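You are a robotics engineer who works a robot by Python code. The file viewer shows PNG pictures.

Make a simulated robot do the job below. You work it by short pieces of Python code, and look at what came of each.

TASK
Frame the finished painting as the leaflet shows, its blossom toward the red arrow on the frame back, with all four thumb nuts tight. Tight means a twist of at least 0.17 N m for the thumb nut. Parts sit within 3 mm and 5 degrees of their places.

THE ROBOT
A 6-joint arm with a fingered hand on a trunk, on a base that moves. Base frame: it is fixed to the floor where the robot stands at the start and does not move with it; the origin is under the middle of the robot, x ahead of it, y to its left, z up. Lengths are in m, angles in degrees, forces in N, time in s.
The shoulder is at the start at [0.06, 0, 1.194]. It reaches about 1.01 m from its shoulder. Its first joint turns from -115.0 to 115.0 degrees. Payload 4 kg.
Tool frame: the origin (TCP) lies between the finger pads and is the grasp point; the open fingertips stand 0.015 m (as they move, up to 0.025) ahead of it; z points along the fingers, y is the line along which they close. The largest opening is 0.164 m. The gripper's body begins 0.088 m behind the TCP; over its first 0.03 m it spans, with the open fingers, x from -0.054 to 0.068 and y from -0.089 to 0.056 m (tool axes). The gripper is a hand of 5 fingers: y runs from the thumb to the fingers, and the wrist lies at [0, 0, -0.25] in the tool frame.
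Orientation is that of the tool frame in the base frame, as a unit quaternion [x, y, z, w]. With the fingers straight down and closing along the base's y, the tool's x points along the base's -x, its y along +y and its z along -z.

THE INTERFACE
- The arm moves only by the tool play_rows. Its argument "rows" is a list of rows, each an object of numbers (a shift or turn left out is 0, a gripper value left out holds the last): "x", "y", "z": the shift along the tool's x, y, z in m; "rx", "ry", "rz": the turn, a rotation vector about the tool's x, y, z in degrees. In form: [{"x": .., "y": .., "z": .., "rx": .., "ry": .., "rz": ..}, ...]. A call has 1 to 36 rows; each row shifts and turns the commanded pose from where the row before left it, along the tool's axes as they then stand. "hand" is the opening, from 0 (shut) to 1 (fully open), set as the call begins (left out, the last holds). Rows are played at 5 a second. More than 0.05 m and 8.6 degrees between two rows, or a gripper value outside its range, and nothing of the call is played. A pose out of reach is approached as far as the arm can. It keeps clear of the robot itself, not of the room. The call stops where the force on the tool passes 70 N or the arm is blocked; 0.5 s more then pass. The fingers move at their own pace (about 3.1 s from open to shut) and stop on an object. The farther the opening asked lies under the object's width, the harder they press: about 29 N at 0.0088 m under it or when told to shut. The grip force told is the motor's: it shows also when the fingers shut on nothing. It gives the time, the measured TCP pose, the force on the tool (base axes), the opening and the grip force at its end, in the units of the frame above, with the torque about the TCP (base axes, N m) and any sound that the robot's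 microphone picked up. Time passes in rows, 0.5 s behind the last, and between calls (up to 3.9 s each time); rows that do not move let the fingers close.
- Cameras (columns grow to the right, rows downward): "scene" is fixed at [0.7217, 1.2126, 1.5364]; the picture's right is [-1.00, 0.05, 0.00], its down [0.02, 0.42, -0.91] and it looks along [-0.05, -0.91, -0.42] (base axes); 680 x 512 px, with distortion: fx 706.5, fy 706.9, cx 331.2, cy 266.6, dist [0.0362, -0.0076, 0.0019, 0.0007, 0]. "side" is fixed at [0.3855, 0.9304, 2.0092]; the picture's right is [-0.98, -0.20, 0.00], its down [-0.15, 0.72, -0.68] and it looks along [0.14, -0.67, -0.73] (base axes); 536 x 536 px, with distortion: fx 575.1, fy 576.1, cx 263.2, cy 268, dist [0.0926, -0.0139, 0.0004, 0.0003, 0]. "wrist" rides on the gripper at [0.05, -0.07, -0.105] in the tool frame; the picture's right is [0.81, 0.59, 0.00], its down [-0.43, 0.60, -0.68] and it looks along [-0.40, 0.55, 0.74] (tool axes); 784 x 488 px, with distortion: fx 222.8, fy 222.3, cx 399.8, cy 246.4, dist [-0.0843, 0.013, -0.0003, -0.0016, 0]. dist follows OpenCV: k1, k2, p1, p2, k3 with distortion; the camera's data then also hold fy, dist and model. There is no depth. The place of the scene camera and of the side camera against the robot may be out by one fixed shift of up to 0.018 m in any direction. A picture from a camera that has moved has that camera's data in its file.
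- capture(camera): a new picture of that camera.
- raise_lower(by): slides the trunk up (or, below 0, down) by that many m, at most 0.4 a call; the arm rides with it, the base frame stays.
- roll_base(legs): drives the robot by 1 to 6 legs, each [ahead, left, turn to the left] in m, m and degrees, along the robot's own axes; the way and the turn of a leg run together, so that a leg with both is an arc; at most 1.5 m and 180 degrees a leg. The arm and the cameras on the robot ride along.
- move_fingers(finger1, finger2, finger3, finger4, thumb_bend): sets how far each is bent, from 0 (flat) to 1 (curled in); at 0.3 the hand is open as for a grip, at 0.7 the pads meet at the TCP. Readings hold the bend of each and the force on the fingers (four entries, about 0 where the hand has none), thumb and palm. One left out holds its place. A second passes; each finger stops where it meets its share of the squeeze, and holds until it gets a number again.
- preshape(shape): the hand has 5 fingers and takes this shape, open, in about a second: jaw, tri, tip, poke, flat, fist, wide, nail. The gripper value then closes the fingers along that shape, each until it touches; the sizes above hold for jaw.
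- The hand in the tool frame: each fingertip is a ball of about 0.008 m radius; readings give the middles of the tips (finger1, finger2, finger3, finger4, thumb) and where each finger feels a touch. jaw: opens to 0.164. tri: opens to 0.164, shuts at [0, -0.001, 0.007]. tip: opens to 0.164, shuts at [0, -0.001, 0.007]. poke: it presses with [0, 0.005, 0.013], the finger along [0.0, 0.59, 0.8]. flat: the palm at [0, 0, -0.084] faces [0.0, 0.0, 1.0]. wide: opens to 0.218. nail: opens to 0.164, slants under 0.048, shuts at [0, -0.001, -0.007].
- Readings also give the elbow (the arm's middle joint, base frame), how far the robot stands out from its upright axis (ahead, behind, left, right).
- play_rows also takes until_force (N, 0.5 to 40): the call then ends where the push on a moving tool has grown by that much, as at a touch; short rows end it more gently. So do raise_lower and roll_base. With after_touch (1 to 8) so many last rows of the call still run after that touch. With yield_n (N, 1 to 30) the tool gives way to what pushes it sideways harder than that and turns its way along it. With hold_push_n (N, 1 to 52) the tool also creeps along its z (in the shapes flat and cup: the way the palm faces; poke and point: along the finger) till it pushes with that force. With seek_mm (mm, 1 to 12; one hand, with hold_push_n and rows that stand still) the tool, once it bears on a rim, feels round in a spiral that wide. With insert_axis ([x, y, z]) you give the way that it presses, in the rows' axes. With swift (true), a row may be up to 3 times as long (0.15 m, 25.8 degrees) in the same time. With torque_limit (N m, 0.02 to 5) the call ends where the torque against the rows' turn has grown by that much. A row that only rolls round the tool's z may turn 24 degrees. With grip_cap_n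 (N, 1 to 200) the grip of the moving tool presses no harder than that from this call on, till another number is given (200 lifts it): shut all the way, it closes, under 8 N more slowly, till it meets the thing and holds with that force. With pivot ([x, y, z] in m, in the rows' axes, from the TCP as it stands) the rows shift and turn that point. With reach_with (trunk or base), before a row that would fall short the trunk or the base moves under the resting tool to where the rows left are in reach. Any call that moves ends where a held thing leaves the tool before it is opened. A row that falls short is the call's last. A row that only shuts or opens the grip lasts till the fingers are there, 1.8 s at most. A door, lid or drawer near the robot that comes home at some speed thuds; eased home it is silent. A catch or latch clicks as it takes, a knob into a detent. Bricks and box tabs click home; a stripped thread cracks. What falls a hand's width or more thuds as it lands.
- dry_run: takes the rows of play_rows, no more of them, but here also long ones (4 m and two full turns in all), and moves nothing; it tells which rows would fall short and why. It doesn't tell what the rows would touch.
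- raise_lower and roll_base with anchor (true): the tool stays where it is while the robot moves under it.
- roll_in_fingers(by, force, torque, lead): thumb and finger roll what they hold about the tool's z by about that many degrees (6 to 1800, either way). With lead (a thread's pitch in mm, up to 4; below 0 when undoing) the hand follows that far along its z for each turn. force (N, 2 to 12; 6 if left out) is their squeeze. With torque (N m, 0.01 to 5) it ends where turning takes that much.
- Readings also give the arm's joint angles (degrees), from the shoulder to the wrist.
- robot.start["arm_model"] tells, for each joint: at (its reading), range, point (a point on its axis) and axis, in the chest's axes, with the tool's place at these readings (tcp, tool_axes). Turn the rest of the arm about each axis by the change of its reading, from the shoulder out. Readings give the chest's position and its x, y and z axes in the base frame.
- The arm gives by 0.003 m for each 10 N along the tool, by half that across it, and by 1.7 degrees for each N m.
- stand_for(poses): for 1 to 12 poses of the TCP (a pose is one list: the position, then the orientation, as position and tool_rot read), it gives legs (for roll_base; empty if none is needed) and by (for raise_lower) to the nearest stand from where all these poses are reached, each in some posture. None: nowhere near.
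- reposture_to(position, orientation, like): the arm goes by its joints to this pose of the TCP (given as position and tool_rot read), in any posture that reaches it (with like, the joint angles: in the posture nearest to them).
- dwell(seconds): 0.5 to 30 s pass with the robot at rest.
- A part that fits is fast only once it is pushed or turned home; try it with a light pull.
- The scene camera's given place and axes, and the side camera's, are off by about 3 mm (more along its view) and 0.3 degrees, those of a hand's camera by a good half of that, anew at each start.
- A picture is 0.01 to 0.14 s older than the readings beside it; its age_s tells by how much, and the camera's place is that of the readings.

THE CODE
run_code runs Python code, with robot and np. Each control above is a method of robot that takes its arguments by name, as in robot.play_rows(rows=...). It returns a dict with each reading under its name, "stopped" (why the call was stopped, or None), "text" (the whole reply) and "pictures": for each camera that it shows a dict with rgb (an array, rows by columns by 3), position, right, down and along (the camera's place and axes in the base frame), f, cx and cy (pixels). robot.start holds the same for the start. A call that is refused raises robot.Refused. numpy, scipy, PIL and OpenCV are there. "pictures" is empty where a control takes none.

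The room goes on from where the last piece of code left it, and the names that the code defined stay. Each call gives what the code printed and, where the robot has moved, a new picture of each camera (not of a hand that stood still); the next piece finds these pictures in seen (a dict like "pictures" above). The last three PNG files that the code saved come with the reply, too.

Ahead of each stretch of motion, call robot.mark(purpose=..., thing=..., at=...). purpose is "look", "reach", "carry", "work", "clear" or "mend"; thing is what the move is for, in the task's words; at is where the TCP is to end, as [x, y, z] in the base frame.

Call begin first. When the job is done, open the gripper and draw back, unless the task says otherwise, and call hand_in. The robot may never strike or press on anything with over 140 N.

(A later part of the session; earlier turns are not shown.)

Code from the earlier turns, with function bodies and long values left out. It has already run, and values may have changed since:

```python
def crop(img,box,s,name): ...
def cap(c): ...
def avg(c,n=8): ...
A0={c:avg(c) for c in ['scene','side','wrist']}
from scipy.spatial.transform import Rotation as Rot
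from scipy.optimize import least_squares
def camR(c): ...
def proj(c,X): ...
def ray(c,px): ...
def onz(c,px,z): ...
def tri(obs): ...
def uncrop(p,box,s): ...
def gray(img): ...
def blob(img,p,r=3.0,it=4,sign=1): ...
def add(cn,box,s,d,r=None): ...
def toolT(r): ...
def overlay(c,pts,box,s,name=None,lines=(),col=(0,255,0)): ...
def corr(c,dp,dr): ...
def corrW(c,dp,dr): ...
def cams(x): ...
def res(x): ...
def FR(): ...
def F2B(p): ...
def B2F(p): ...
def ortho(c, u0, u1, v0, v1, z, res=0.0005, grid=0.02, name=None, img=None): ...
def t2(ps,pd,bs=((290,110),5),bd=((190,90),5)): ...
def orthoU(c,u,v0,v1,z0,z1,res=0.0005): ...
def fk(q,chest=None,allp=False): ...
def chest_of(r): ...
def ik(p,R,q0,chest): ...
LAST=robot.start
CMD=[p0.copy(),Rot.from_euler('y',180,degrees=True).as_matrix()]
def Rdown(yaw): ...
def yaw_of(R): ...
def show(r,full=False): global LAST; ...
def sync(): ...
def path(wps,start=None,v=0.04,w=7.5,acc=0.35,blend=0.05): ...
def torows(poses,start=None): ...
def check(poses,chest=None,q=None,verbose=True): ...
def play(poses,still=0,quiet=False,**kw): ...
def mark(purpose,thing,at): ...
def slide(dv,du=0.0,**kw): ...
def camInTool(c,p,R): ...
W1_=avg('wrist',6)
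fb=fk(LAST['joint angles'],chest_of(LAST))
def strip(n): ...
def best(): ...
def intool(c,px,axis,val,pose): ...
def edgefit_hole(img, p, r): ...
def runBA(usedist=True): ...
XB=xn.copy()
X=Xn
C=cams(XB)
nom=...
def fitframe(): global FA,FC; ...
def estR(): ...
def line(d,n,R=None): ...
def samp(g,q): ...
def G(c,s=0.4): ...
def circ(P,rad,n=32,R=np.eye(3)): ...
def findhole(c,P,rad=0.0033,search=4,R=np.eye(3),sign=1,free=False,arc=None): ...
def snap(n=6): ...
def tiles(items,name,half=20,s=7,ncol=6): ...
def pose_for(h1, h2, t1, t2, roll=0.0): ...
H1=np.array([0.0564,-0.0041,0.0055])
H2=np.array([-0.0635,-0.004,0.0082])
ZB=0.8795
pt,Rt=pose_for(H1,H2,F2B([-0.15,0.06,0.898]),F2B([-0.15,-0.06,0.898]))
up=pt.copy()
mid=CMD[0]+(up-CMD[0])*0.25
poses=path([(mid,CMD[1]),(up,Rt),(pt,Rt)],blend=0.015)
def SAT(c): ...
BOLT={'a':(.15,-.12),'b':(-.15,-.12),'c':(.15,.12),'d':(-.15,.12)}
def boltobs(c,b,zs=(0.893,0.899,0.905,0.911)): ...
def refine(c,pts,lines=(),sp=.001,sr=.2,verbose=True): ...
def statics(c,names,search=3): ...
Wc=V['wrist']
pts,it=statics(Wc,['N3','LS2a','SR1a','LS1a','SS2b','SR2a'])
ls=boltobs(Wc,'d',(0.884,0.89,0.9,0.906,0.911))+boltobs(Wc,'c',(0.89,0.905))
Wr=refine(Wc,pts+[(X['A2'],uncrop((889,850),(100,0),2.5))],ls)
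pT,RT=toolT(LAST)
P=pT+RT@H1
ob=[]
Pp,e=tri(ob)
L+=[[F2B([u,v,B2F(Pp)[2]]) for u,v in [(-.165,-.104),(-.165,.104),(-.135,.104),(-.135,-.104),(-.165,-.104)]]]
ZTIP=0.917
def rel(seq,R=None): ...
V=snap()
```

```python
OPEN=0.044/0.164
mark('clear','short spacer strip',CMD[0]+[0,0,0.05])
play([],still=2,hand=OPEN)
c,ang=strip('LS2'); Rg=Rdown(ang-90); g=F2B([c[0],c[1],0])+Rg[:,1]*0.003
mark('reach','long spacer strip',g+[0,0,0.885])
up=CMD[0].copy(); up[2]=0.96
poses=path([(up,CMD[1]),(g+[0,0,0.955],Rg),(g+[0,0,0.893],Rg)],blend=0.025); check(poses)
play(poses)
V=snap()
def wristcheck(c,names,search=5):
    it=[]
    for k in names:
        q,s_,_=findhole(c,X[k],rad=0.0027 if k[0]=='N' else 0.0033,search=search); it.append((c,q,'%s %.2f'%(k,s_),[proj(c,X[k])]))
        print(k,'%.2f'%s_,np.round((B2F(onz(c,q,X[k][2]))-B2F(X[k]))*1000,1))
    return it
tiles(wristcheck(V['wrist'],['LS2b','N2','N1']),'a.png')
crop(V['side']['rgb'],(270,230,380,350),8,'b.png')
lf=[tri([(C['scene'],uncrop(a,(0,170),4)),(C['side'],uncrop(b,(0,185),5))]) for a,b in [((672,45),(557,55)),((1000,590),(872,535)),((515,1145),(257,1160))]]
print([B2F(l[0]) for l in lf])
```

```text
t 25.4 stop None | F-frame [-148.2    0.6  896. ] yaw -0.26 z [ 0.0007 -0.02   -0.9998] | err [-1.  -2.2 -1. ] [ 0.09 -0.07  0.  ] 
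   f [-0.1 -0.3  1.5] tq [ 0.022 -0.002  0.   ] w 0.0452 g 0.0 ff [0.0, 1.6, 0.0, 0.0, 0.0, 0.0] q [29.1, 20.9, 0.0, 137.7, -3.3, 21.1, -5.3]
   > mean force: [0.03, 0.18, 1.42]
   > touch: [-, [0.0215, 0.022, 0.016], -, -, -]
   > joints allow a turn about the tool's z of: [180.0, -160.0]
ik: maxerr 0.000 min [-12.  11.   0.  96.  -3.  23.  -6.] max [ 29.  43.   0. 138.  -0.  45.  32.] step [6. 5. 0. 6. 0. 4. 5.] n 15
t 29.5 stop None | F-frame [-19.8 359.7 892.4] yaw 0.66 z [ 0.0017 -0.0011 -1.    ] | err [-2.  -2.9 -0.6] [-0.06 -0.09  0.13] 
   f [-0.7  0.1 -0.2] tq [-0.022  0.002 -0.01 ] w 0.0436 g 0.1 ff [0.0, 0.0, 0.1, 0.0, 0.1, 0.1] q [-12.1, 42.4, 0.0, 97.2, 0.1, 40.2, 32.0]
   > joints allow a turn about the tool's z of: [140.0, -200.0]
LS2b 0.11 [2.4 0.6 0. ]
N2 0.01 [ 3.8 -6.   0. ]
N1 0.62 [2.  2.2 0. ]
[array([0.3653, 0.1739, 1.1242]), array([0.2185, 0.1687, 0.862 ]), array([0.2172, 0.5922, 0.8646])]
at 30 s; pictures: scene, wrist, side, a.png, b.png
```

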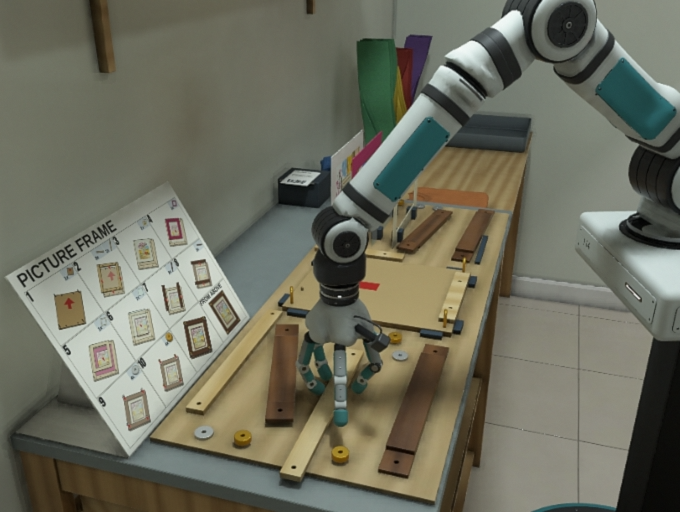

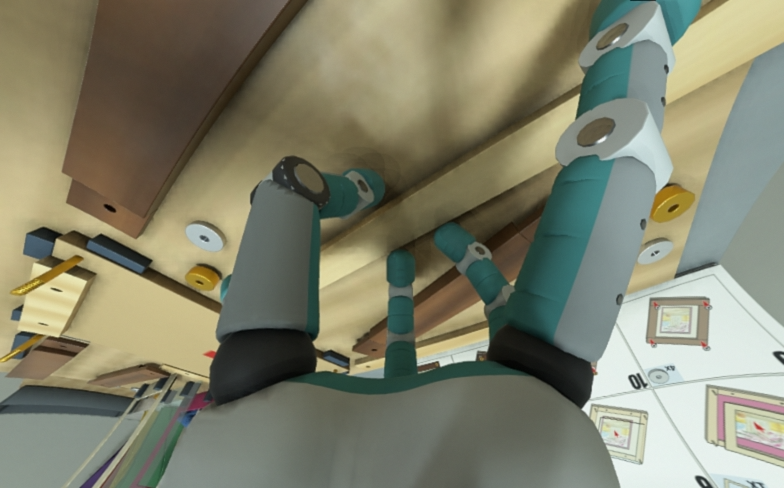

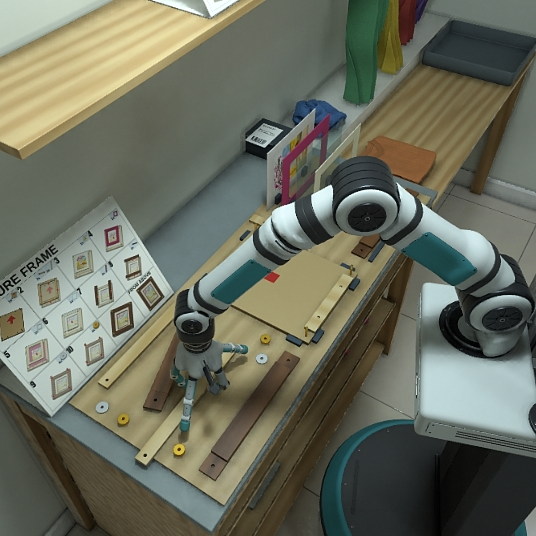

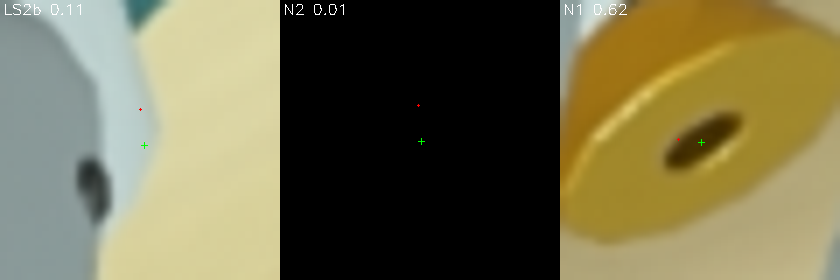

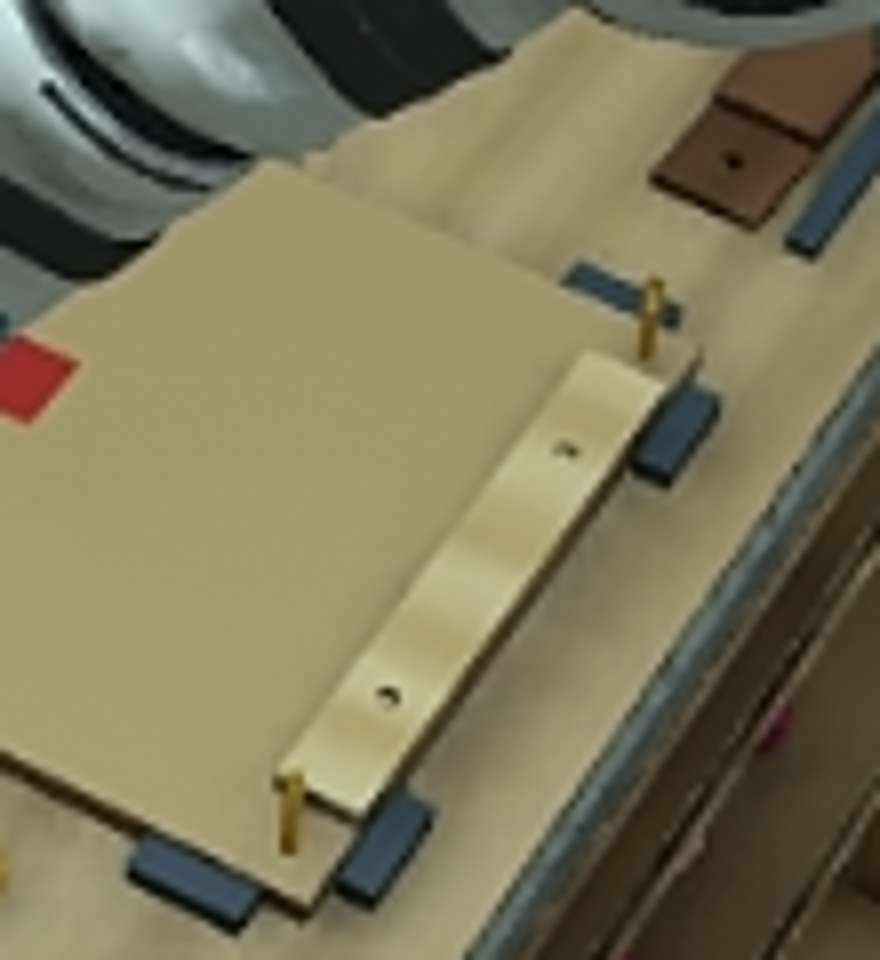

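```python
for p,R in poses: print(np.round(B2F(p)*1000,1),round(yaw_of(R),1))
print(LAST['text'])
crop(V['scene']['rgb'],(170,290,470,500),5,'a.png'); crop(V['side']['rgb'],(80,280,320,490),6,'b.png')
```

```text
[-147.2    2.8  910.1] -0.3
[-147.2    2.8  936.2] -0.3
[-139.4   24.4  959.6] -0.2
[-126.8   59.5  959.2] -0.1
[-114.2   94.6  958.7] -0.1
[-101.6  129.7  958.2] 0.0
[-88.9 164.8 957.7] 0.1
[-76.3 199.9 957.3] 0.2
[-63.7 235.  956.8] 0.2
[-51.1 270.1 956.3] 0.3
[-38.5 305.2 955.8] 0.4
[-25.8 340.3 955.3] 0.5
[-17.8 362.6 932.2] 0.5
[-17.8 362.6 906.1] 0.5
[-17.8 362.6 893. ] 0.5
clock: 29.5
position: [0.6593, 0.2583, 0.8924]
tool_rot: [0.82, 0.573, 0.0, 0.001]
ft_force: [-0.6, 0.3, -0.2]
ft_torque: [-0.02, 0.01, -0.01]
width: 0.0436
gripper_force: 0.1
shape: tri
bend: [0.0, 0.59, 0.59, 0.0, 0.6]
finger forces: [0.0, 0.0, 0.1, 0.0, 0.1, 0.1]
fingertips: [[0.1122, -0.0358, -0.0114], [0.0179, 0.025, 0.0076], [-0.0177, 0.024, 0.0063], [-0.1123, -0.0362, -0.0095], [-0.0001, -0.0298, 0.0073]]
joint angles: [-12.1, 42.4, 0.0, 97.2, 0.1, 40.2, 32.0]
elbow: [0.3722, 0.198, 1.427]
joints allow a turn about the tool's z of: [140.0, -200.0]
trunk travel left (down, up): [-0.722, 0.268]
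robot x, y, heading: [0.0486, 0.1408, 0.0]
stands out: [0.679, 0.344, 0.319, 0.318]
chest position: [0.0532, 0.1437, 1.1925]
chest axes: [[1.0, -0.0038, -0.0018], [0.0038, 1.0, -0.0013], [0.0018, 0.0013, 1.0]]
at 30 s; pictures: a.png, b.png
```

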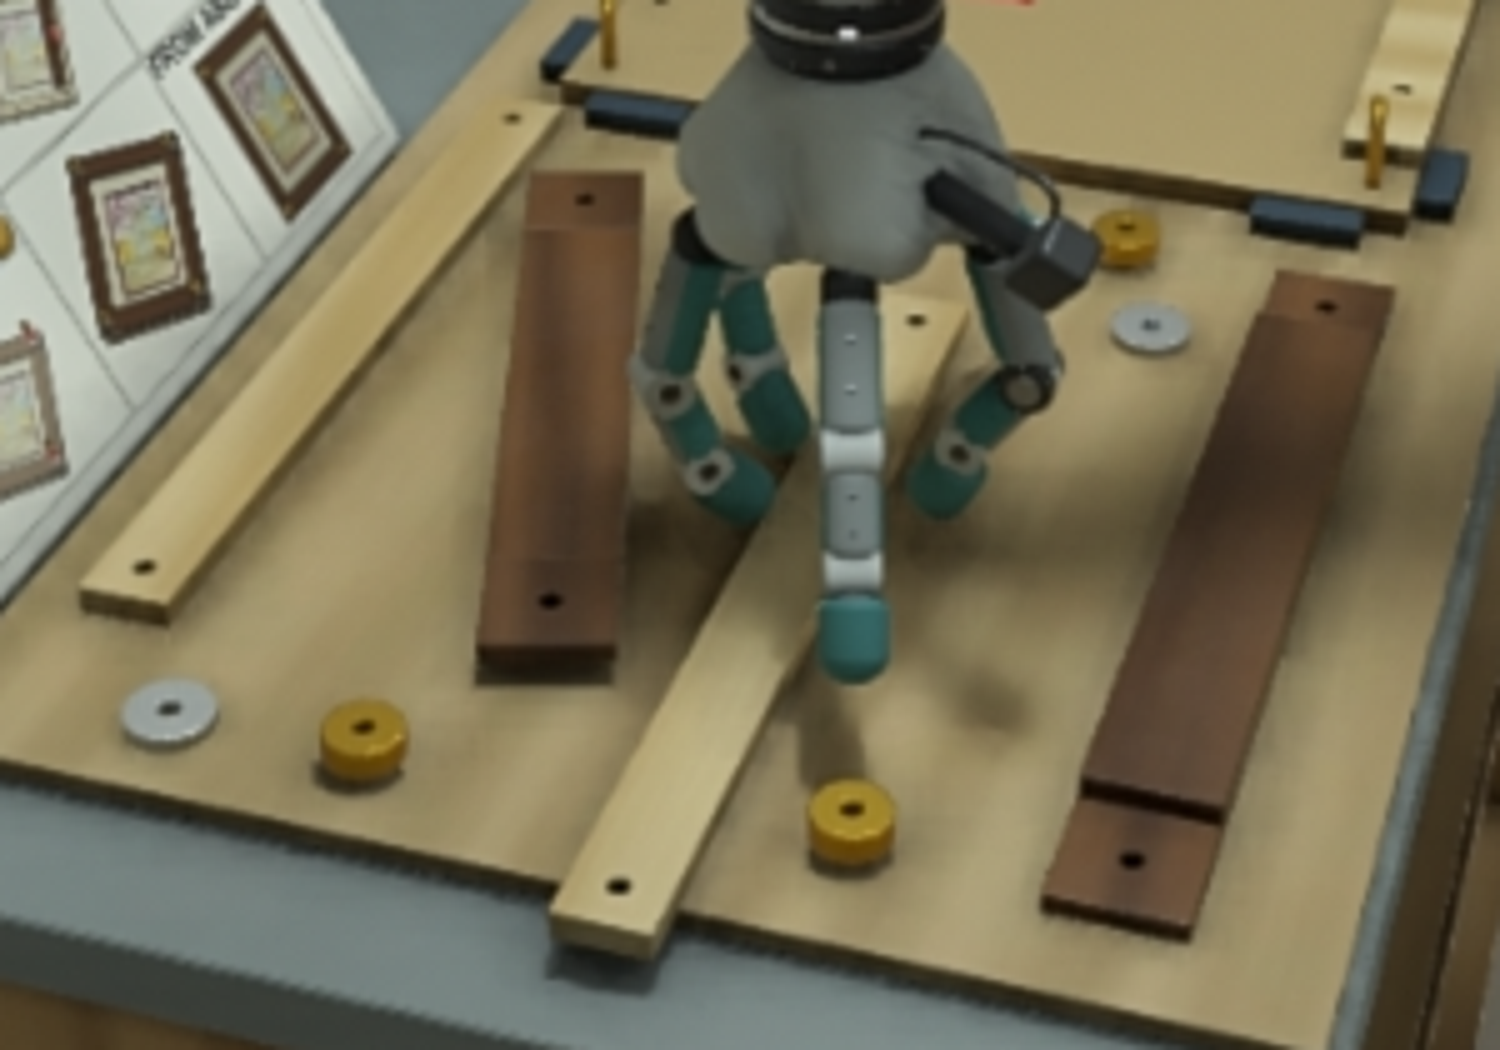

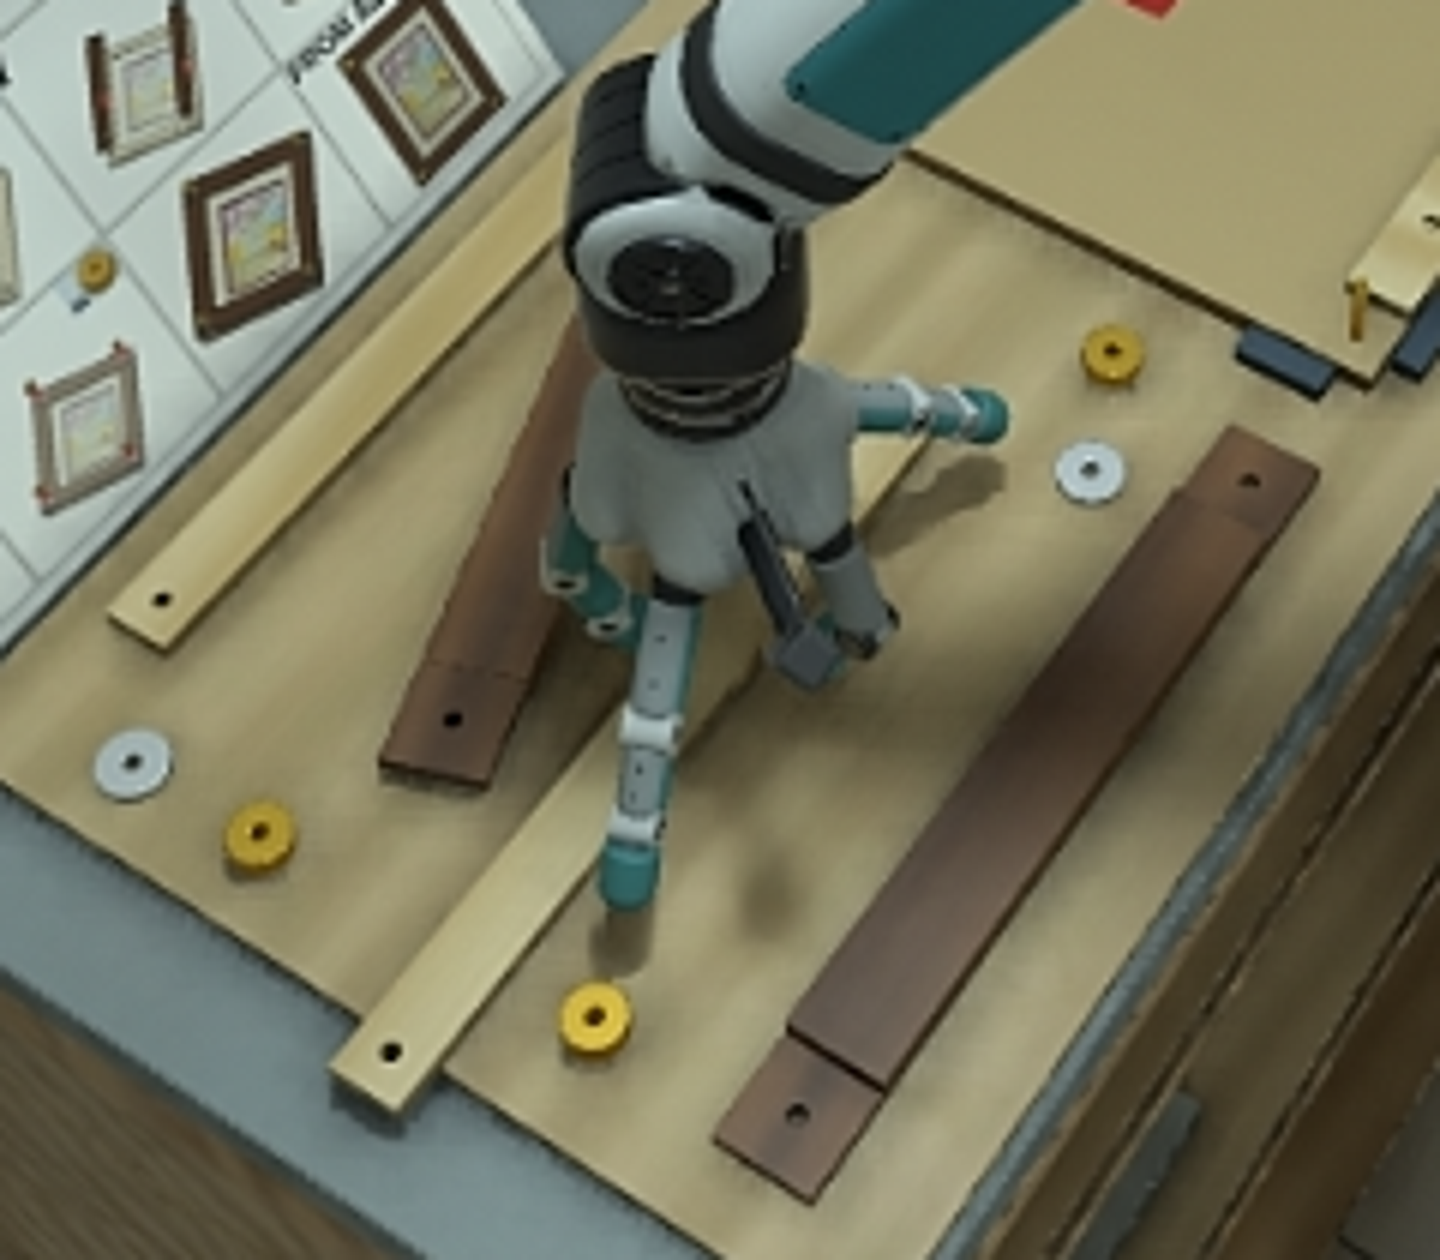

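```python
def loc(c,p,box,s,z,rad=0.0033,search=1.5):
    P=onz(c,uncrop(p,box,s),z); q,sc,_=findhole(c,P,rad=rad,search=search); return onz(c,q,z),q
ZS=X['LS2a'][2]
a,_=loc(V['scene'],(916,320),(170,290),5,ZS); b,_=loc(V['scene'],(618,886),(170,290),5,ZS); b2,_=loc(V['side'],(391,1052),(80,280),6,ZS)
print(B2F(a),B2F(b),B2F(b2),np.linalg.norm(a-b))
X['LS2a'],X['LS2b']=a,(b+b2)/2
for k in ['N1','N2','N3','W1','W2','SR1b','LR1a','LR1b','LS1b']:
    q,s_,_=findhole(V['side'],X[k],search=1.5); print(k,np.round((B2F(onz(V['side'],q,X[k][2]))-B2F(X[k]))*1000,1),end=' ')
c,ang=strip('LS2'); Rg=Rdown(ang-90); g=F2B([c[0],c[1],0])+Rg[:,1]*0.003; print(c,ang)
mark('mend','long spacer strip',g+[0,0,0.885])
ps=path([(CMD[0]+[0,0,0.012],Rg),(g+[0,0,0.905],Rg)],v=0.012,blend=0.008)+[(g+[0,0,z],Rg) for z in (0.904,0.899,0.894,0.891)]
play(ps)
```

```text
[-0.0147  0.2566  0.8769] [-0.0172  0.5564  0.8769] [-0.018   0.5563  0.8769] 0.29978326167400987
N1 [-0.  -0.2  0. ] N2 [-0.6  0.1 -0. ] N3 [0.1 0.1 0. ] W1 [-0.  -0.1  0. ] W2 [ 0.2 -0.6  0. ] SR1b [-0.   0.2 -0. ] LR1a [ 0.  -0.4  0. ] LR1b [ 0.7 -0.3  0. ] LS1b [ 0.2 -0.1  0. ] [-0.0161  0.4065  0.8769] 90.56710883663776
t 32.0 stop None | F-frame [-15.4 404.8 890.2] yaw 0.66 z [ 0.0017 -0.0011 -1.    ] | err [-2.2 -1.7 -0.8] [-0.06 -0.09  0.09] 
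   f [-0.2 -0.8 -0.1] tq [-0.037 -0.014  0.01 ] w 0.0436 g 0.2 ff [0.0, 0.0, 0.1, 0.1, 0.1, 0.1] q [-15.5, 46.2, 0.0, 90.6, 0.0, 43.0, 35.4]
   > joints allow a turn about the tool's z of: [130.0, -200.0]
at 32 s; pictures: scene, wrist, side
```

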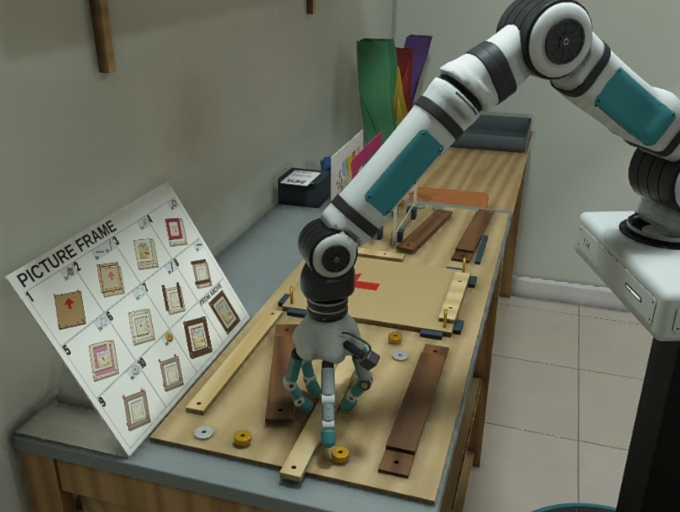

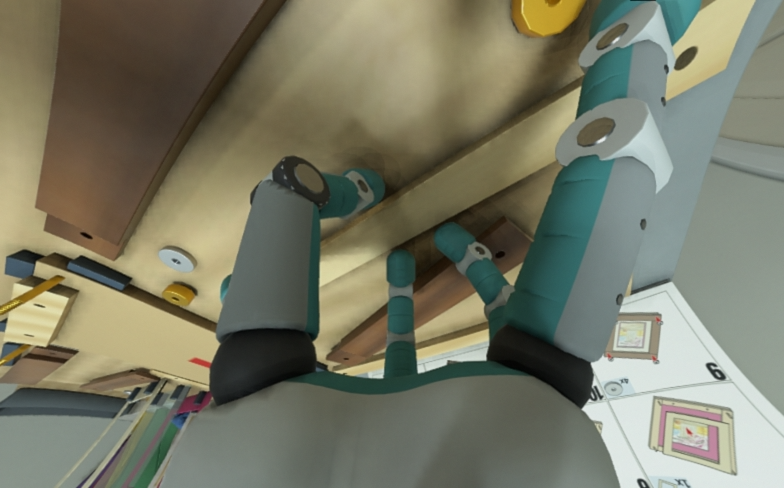

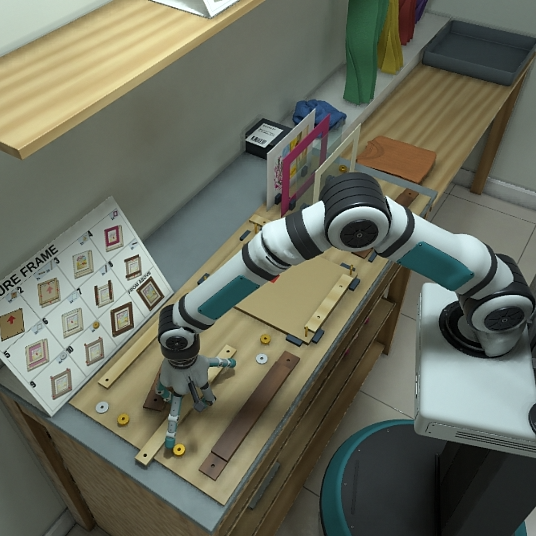

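```python
def meanpos():
    a,b=best(); return (a[0]+b[0])/2
def trim(gain=0.7):
    CMD[0]=CMD[0]+gain*(meanpos()-CMD[0])
# fixed hand-eye from the views so far
_c=[camInTool(corrW(cm,XB[15:18],XB[18:21]),*toolT(r)) for cm,r in [(A0['wrist'],robot.start)]]
HE_LOG=[]
def he_add(c):
    a,b=best(); HE_LOG.append(camInTool(c,(a[0]+b[0])/2,estR()))
def HE():
    return np.mean([h[0] for h in HE_LOG],0),Rot.from_matrix([h[1] for h in HE_LOG]).mean().as_matrix()
def toolcam(c):
    p,R=HE(); c=dict(c); c['position']=p; c['right'],c['down'],c['along']=R[:,0],R[:,1],R[:,2]; return c
HE_LOG+=_c+[camInTool(corrW(W1_,XB[15:18],XB[18:21]),*fb)]
V=snap(); he_add(V['wrist']); print([h[0] for h in HE_LOG])
trim()
Tc=toolcam(V['wrist']); zt=LAST['position'][2]-ZS
q,s_,_=findhole(Tc,np.array([0.152,-0.002,zt]),search=8); h=onz(Tc,q,zt); print(q,s_,h)
overlay(Tc,[h],(280,0,784,320),3,'a.png',lines=[[[x,y,zt] for x,y in [(-.165,h[1]-.015),(.165,h[1]-.015),(.165,h[1]+.015),(-.165,h[1]+.015)]]]);
```

```text
[array([ 0.0486, -0.0689, -0.103 ]), array([ 0.0497, -0.0672, -0.1016]), array([ 0.0505, -0.0688, -0.1016])]
[684.7388  58.4703] 0.5852093696594238 [0.1515 0.0011 0.0133]
at 32 s; pictures: a.png
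```

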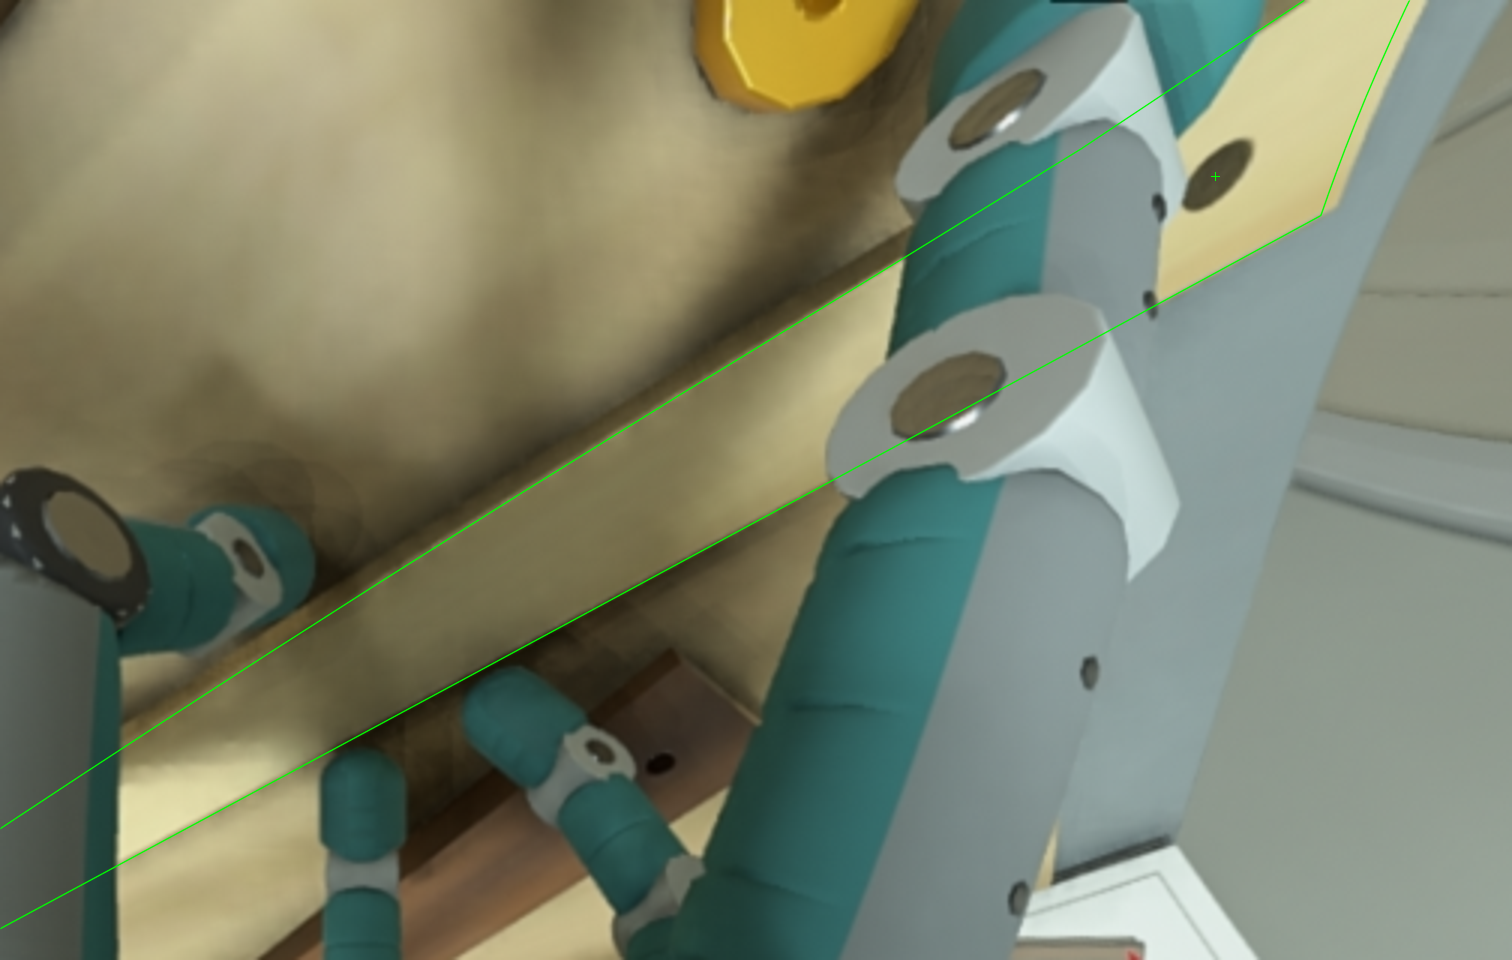

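```python
r=play(rel([(3.5,1.5,0),(3.5,1.5,-2),(3.5,1.5,-4),(3.5,1.5,-6),(3.5,1.5,-8),(3.5,1.5,-9)],Rg),until_force=2.5); CMD[1]=Rg.copy()
r=play([],still=4,hand=0.021/0.164,grip_cap_n=14); print(r['fingertips'],r['bend'])
if 0.025<r['width']<0.036 and r['gripper_force']>8:
    mark('carry','long spacer strip',F2B([0,0.12,0.895]))
    r=play([(CMD[0]+[0,0,z],CMD[1]) for z in (0.004,0.012,0.024,0.040,0.056,0.066)]); print(r['fingertips'])
    V=snap(); he_add(V['wrist']); pT,RT=toolT(LAST); it=[]
    for sx in (1,-1):
        P=pT+RT@np.array([sx*0.15,-0.003,0.007]); ob=[]
        for cn in V:
            q,s_,_=findhole(V[cn],P,search=3 if cn!='wrist' else 8); it.append((V[cn],q,'%s %d %.2f'%(cn,sx,s_),[proj(V[cn],P)]))
            if s_>0.45: ob.append((V[cn],q))
        if len(ob)>1: Pp,e=tri(ob); print(sx,RT.T@(Pp-pT),e)
    tiles(it,'a.png')
```

```text
t 33.7 stop stopped in row 6: the force on the tool changed by as much as was asked; the commanded pose now lies on the row's line, as far along as the tool got | F-frame [-12.  407.3 884.5] yaw 0.66 z [ 0.0017 -0.0011 -1.    ] | err [-1.1  0.7  3.3] [-0.06 -0.09  0.09] 
   f [0.2 0.5 0.6] tq [ 0.006 -0.073 -0.05 ] w 0.0443 g 0.1 ff [0.0, 0.6, 0.0, 0.0, 0.1, 0.1] q [-15.5, 47.3, 0.0, 89.5, 0.1, 43.0, 35.3]
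   > touch: [-, [0.0167, 0.0221, 0.0163], -, -, -]
   > joints allow a turn about the tool's z of: [130.0, -200.0]
   > stopped in row 6: the force on the tool changed by as much as was asked; the commanded pose now lies on the row's line, as far along as the tool got
t 35.0 stop None | F-frame [-12.3 407.1 884.2] yaw 0.66 z [-0.0011 -0.0017 -1.    ] | err [-0.2 -0.2 -0.3] [-0.09  0.06  0.09] 
   f [-0.   0.6  0.5] tq [ 0.013 -0.006 -0.01 ] w 0.0299 g 14.8 ff [0.1, 7.0, 6.2, 0.0, 13.3, 0.0] q [-15.5, 47.3, 0.0, 89.5, 0.1, 43.0, 35.3]
   > mean force: [0.09, -0.03, 0.83]
   > touch: [-, [0.012, 0.0128, 0.0056], [-0.0129, 0.0136, 0.0061], -, [0.0003, -0.017, 0.0055]]
   > joints allow a turn about the tool's z of: [130.0, -200.0]
[[0.1056, -0.0335, -0.0038], [0.012, 0.0177, 0.0058], [-0.0125, 0.0181, 0.0061], [-0.1053, -0.0335, -0.0035], [-0.0001, -0.0226, 0.0064]] [0.13, 0.64, 0.64, 0.13, 0.62]
t 36.6 stop None | F-frame [-11.1 406.7 949.7] yaw 0.66 z [ 0.0017 -0.0011 -1.    ] | err [ 1.  -0.6 -0.8] [-0.06 -0.09  0.09] 
   f [-0.  -0.8 -0.5] tq [-0.004  0.009  0.01 ] w 0.0302 g 13.9 ff [0.0, 7.7, 7.1, 0.0, 14.9, 0.0] q [-15.4, 40.5, 0.0, 90.2, 0.0, 49.1, 35.3]
   > touch: [-, [0.0126, 0.0118, 0.0065], [-0.0117, 0.0121, 0.0055], -, [-0.0003, -0.018, 0.0059]]
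   > joints allow a turn about the tool's z of: [130.0, -200.0]
[[0.0894, -0.0294, 0.0054], [0.012, 0.0177, 0.0058], [-0.0117, 0.0182, 0.0052], [-0.0881, -0.0288, 0.005], [-0.0002, -0.024, 0.0081]]
1 [ 0.1495 -0.0053  0.0099] [array([-0.01, -0.45]), array([-0.31,  0.13]), array([-1.58, -0.85])]
-1 [-0.1557 -0.0002  0.0113] [array([-0.13, -0.07]), array([0.08, 0.07])]
at 37 s; pictures: scene, wrist, side, a.png
```

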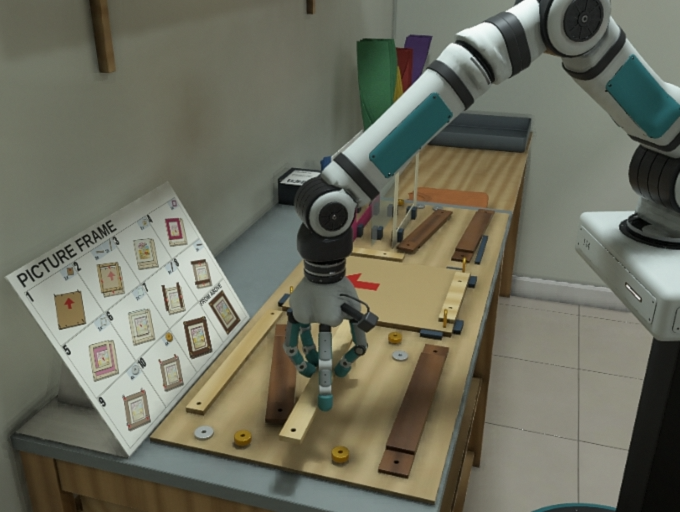

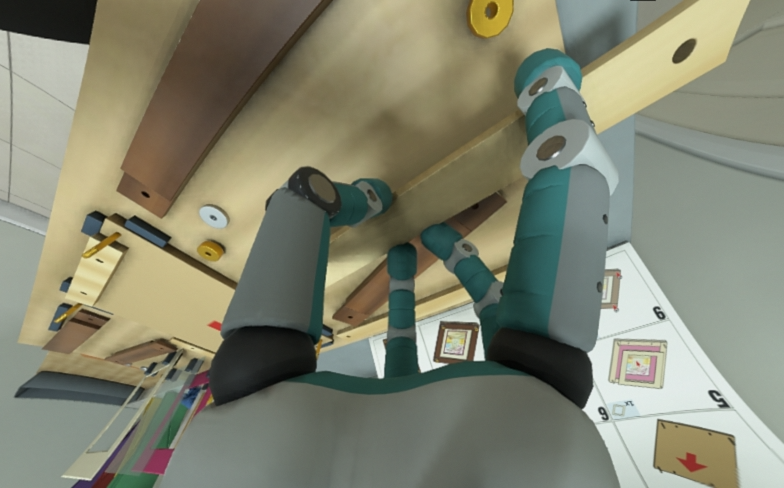

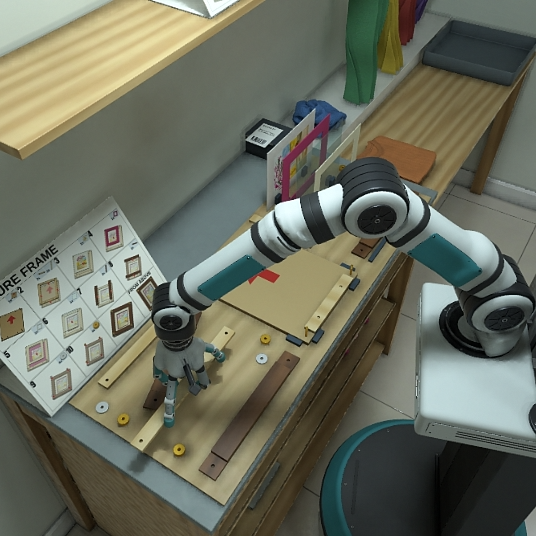

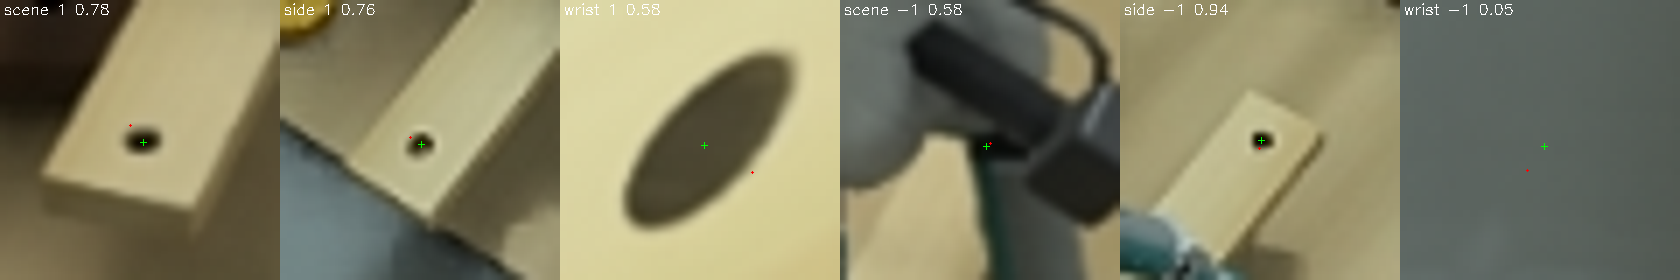

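```python
def fitstrip(obs,L,pose,z0=0.007,y0=-0.003,verbose=True,wz=0.002):
    # obs: list of (cam, sx, px); returns hole centres (base) for sx=+1,-1
    pT,RT=pose
    def hs(z):
        d=np.array([1,z[3],z[4]]); d=d/np.linalg.norm(d); m=z[:3]; return {1:pT+RT@(m+d*L/2),-1:pT+RT@(m-d*L/2)}
    def f(z):
        h=hs(z); r=[[(z[0])/0.02,(z[1]-y0)/0.004,(z[2]-z0)/wz,z[3]/0.05,z[4]/0.05]]
        for c,sx,q,sg in obs: r.append((proj(c,h[sx])-q)/sg)
        return np.concatenate(r)
    s=least_squares(f,[0,y0,z0,0,0],x_scale=1e-3,loss='soft_l1'); h=hs(s.x)
    if verbose: print('holes F',np.round(B2F(h[1])*1000,1),np.round(B2F(h[-1])*1000,1),'tool',np.round(RT.T@(h[1]-pT)*1000,1),np.round(RT.T@(h[-1]-pT)*1000,1),'res',np.round(s.fun[5:],1))
    return h[1],h[-1]
obs=[(it[0][0],1,it[0][1],.15),(it[1][0],1,it[1][1],.15),(it[2][0],1,it[2][1],1.5),(it[4][0],-1,it[4][1],.15)]
h1,h2=fitstrip(obs,0.3,(pT,RT)); H1,H2=RT.T@(h1-pT),RT.T@(h2-pT)
def smooth(poses,slow=3):
    return poses
ZH=ZTIP+0.008+0.005
pt,Rt=pose_for(H1,H2,F2B([-0.15,0.12,ZH]),F2B([0.15,0.12,ZH])); print(B2F(pt),yaw_of(Rt))
mark('carry','long spacer strip',pt-[0,0,0.042])
up=pt.copy(); up[2]=0.975
mid=CMD[0]+(up-CMD[0])*0.3; mid[2]=0.98
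Rm=Rdown(yaw_of(CMD[1])*0.7+0.3*yaw_of(Rt))
poses=path([(mid,Rm),(up,Rt)],v=0.03,w=7,acc=0.25,blend=0.05)
poses+=path([(pt,Rt)],start=poses[-1],v=0.012,acc=0.4); check(poses)
play(poses,still=1)
V=snap(); he_add(V['wrist'])
```

```text
holes F [-18.  555.8 938.9] [-13.3 256.  947.2] tool [149.2  -5.2  10.6] [-150.7   -3.9    2.7] res [ 0.3 -0.8 -1.3  1.4 -2.8 -0.2 -0.   0. ]
[-0.0005  0.1246  0.9367] 89.74487675456508
ik: maxerr 0.000 min [-15.  27.   0.  91.   0.  41. -82.] max [ 13.  40.   0. 110.   1.  49.  33.] step [2. 2. 0. 2. 0. 1. 9.] n 21
t 41.1 stop None | F-frame [  1.8 123.  938.4] yaw 89.78 z [-0.025   0.0036 -0.9997] | err [ 2.3 -1.6  1.7] [ 0.21 -0.08  0.04] 
   f [ 0.   0.4 -0.3] tq [-0.012 -0.026 -0.01 ] w 0.0286 g 14.4 ff [0.0, 8.7, 7.3, 0.0, 16.0, 0.0] q [13.2, 31.0, 0.0, 109.6, 0.6, 40.8, -82.9]
   > touch: [-, [0.0135, 0.0114, 0.0067], [-0.0127, 0.012, 0.0069], -, [-0.0004, -0.0184, 0.0074]]
   > joints allow a turn about the tool's z of: [250.0, -90.0]
at 41 s; pictures: scene, wrist, side
```

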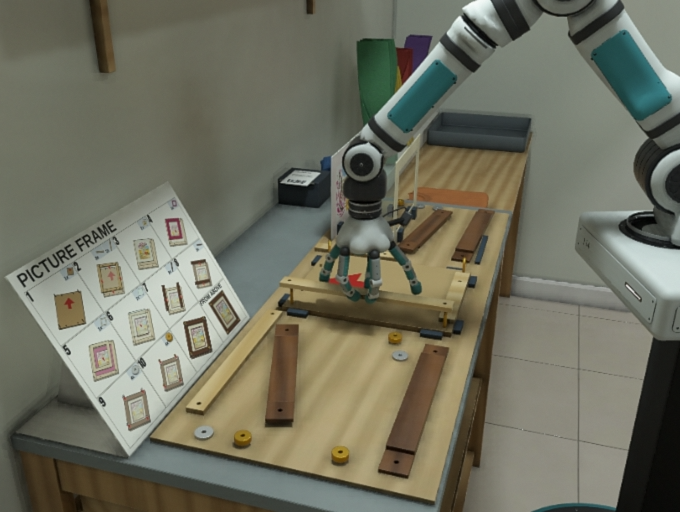

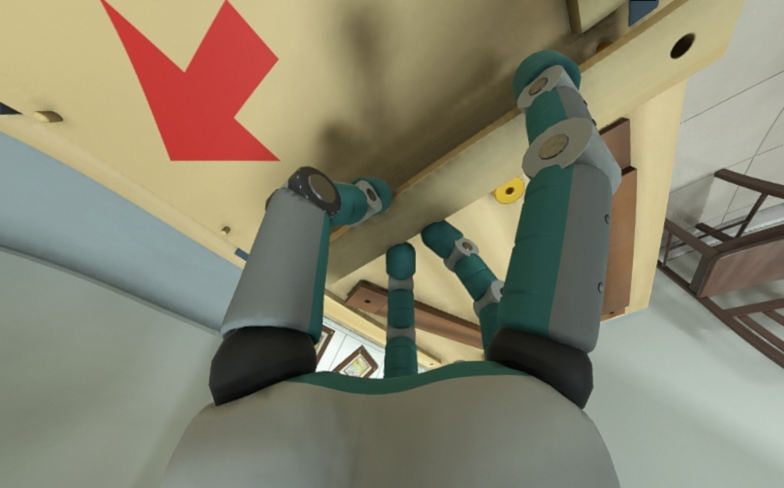

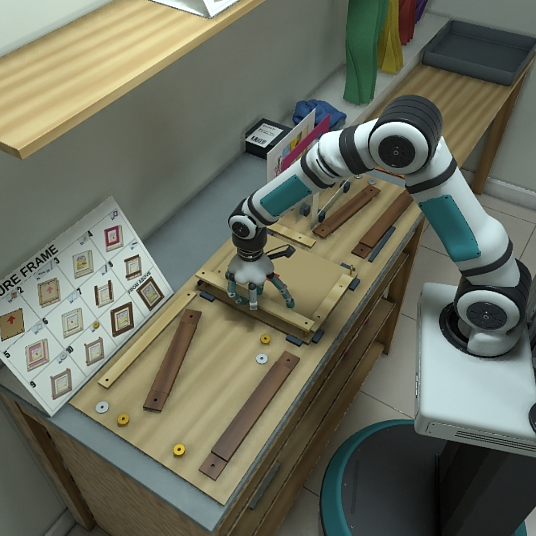

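```python
def measure(L,H1,H2,Wr=None,use=None,name='a.png',search=3,z0=0.007,y0=-0.003,wsig=1.2,thr=0.45):
    pT,RT=toolT(LAST); it=[]; obs=[]
    for sx,H in ((1,H1),(-1,H2)):
        P=pT+RT@H
        for cn in ['scene','side','wrist']:
            c=V[cn] if (cn!='wrist' or Wr is None) else Wr
            q,s_,_=findhole(c,P,search=search if cn!='wrist' else 8); ok=s_>thr and (use is None or (cn,sx) in use)
            it.append((c,q,'%s %d %.2f %s'%(cn,sx,s_,'*' if ok else ''),[proj(c,P)]))
            if ok: obs.append((c,sx,q,wsig if cn=='wrist' else 0.15))
    tiles(it,name)
    return fitstrip(obs,L,(pT,RT),z0=z0,y0=y0)
Wc=V['wrist']
pts,it=statics(Wc,['N3','SR1a'],4)
ar=[('At',(171,160)),('A2',(280,160.5)),('A3',(226,-1)),('A4',(279,60))]
overlay(Wc,[X[k] for k in ['At','A1','A2','A3','A4','Pa','Pc','N3','SR1a']]+[F2B([-.15,.12,ZB]),F2B([-.15,.12,ZTIP])],(0,0,784,330),2.4,'b.png')
h1,h2=measure(0.3,H1,H2,use=[('scene',1),('scene',-1),('side',1),('side',-1)])
h1,h2=measure(0.3,H1,H2)
```

```text
holes F [-147.1  119.6  928. ] [152.9 122.  930.5] tool [148.6  -4.   14.1] [-151.2   -0.5    4.2] res [-0.5  0.  -0.1 -0.2  0.8 -0.5 -0.2  0.9]
holes F [-147.3  119.5  928.1] [152.7 122.2 930.6] tool [148.8  -4.1  14. ] [-151.    -0.2    4. ] res [ 0.3 -0.5  0.6 -0.5 -2.9  3.2  1.  -0.6 -0.2  1.2]
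at 41 s; pictures: b.png, a.png
```

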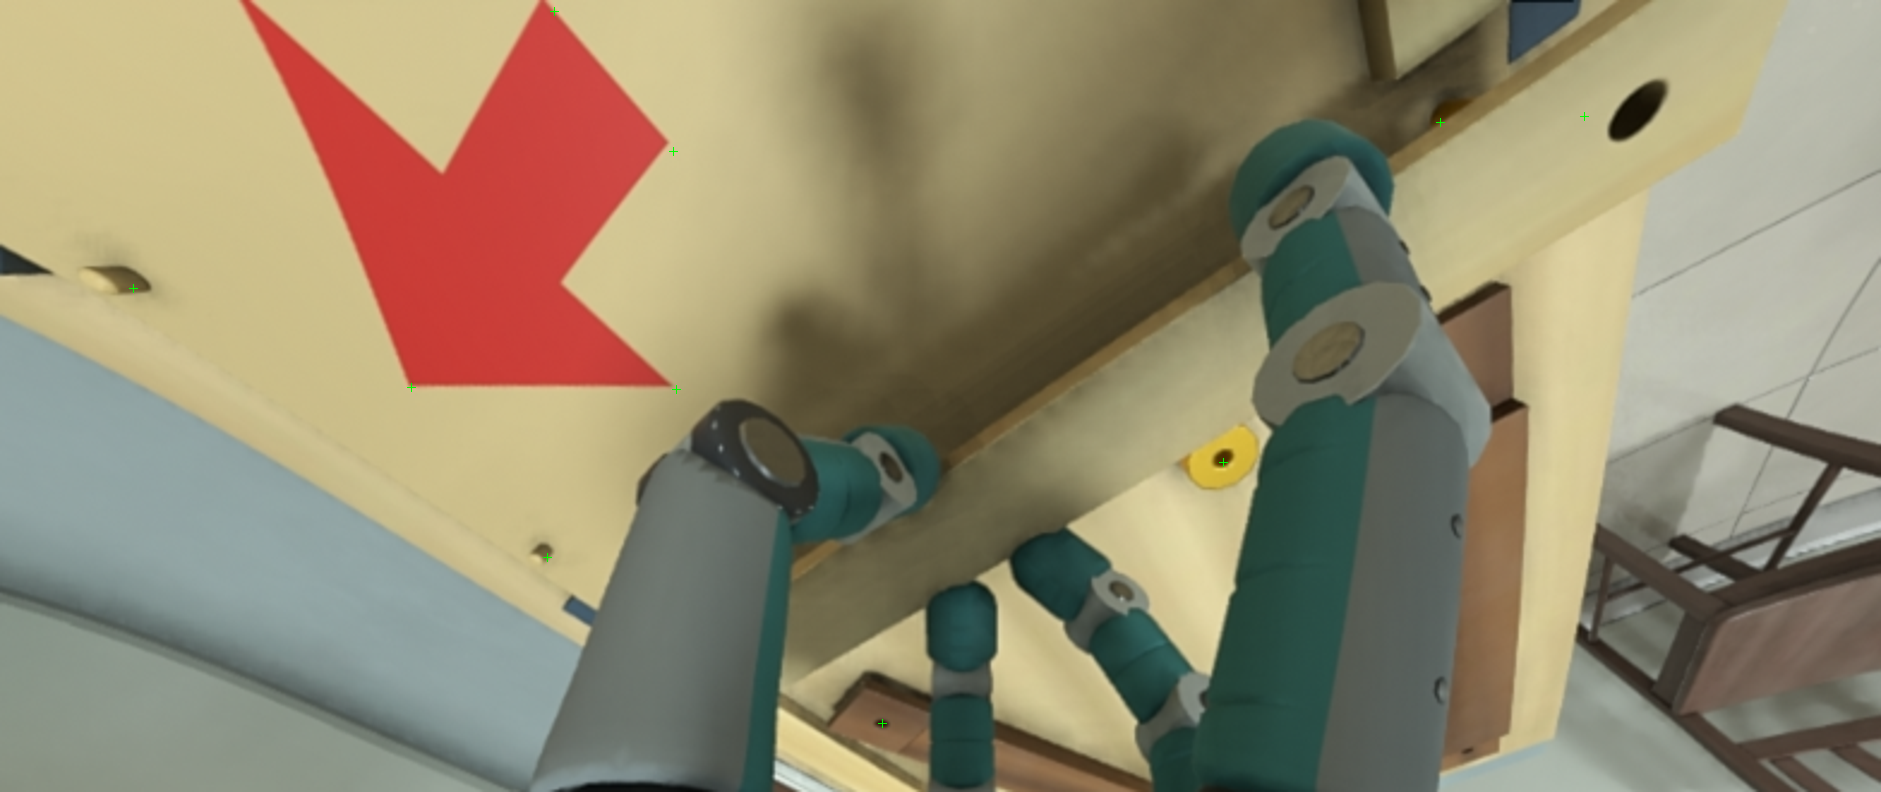

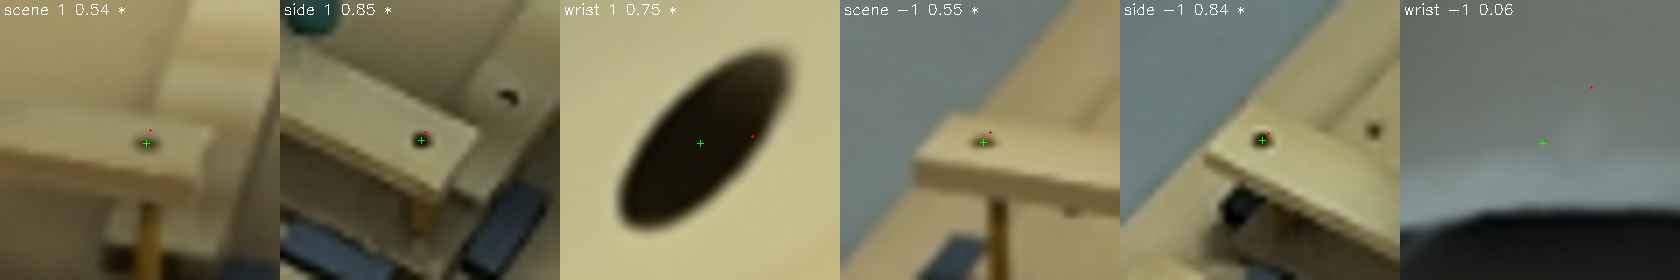

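```python
Wr=refine(V['wrist'],pts+[(X['At'],np.array([170.6,160.3])),(X['A2'],np.array([280.3,160.3])),(X['A4'],np.array([278.6,58.8])),(X['A3'],np.array([225.8,-0.8]))])
h1,h2=measure(0.3,H1,H2,Wr=Wr,wsig=0.7)
def correct(h1,h2,t1,t2):
    # rigid correction of the commanded pose that takes the measured holes to the targets
    a=(h1-h2)/np.linalg.norm(h1-h2); b=(t1-t2)/np.linalg.norm(t1-t2); ax=np.cross(a,b); dR=Rot.from_rotvec(ax).as_matrix()
    m=(h1+h2)/2; p=(t1+t2)/2+dR@(CMD[0]-m-(CMD[0]-meanpos()))+(CMD[0]-meanpos())
    print('shift',np.round((p-CMD[0])@FR()*1000,1),'turn',np.round(np.degrees(ax@FR()),2))
    return p,dR@CMD[1]
pT,RT=toolT(LAST); H1,H2=RT.T@(h1-pT),RT.T@(h2-pT)
p,R=correct(h1,h2,F2B([-0.15,0.12,0.927]),F2B([0.15,0.12,0.927]))
play([(p,R)],still=1)
V=snap(); he_add(V['wrist'])
h1,h2=measure(0.3,H1,H2,use=[('scene',1),('scene',-1),('side',1),('side',-1)],z0=0.009)
```

```text
cam corr [ 0.92  1.22 -0.81] [ 0.1   0.03 -0.09] res [ 0.9  0.   0.2 -0.6 -1.8 -0.5 -0.3 -0.1 -0.4  0.3  1.5  0.2]
holes F [-147.1  119.6  928. ] [152.9 122.  930.5] tool [148.6  -4.   14.1] [-151.2   -0.5    4.2] res [-0.5  0.  -0.1 -0.2  0.8 -0.5 -0.2  0.9]
shift [-2.8 -0.8 -2.2] turn [ 0.    0.46 -0.45]
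t 41.6 stop None | F-frame [ -0.7 122.  935.4] yaw 89.78 z [-0.0349  0.0018 -0.9994] | err [ 2.7 -1.8  0.9] [0.11 0.02 0.49] 
   f [-0.  -0.5  0. ] tq [0.006 0.013 0.   ] w 0.0291 g 14.0 ff [0.0, 9.4, 7.5, 0.0, 16.8, 0.0] q [13.3, 31.2, 0.0, 109.7, 0.4, 41.0, -82.8]
   > touch: [-, [0.0136, 0.0119, 0.0068], [-0.0132, 0.0123, 0.0063], -, [-0.0004, -0.0173, 0.0076]]
   > joints allow a turn about the tool's z of: [250.0, -90.0]
holes F [-149.8  118.8  927.7] [150.1 120.  926.9] tool [148.8  -3.7  12.9] [-151.    -1.4    3.2] res [ 0.   0.5 -0.7 -1.2  0.6 -0.3 -0.1  0.7]
at 42 s; pictures: scene, wrist, side, a.png
```

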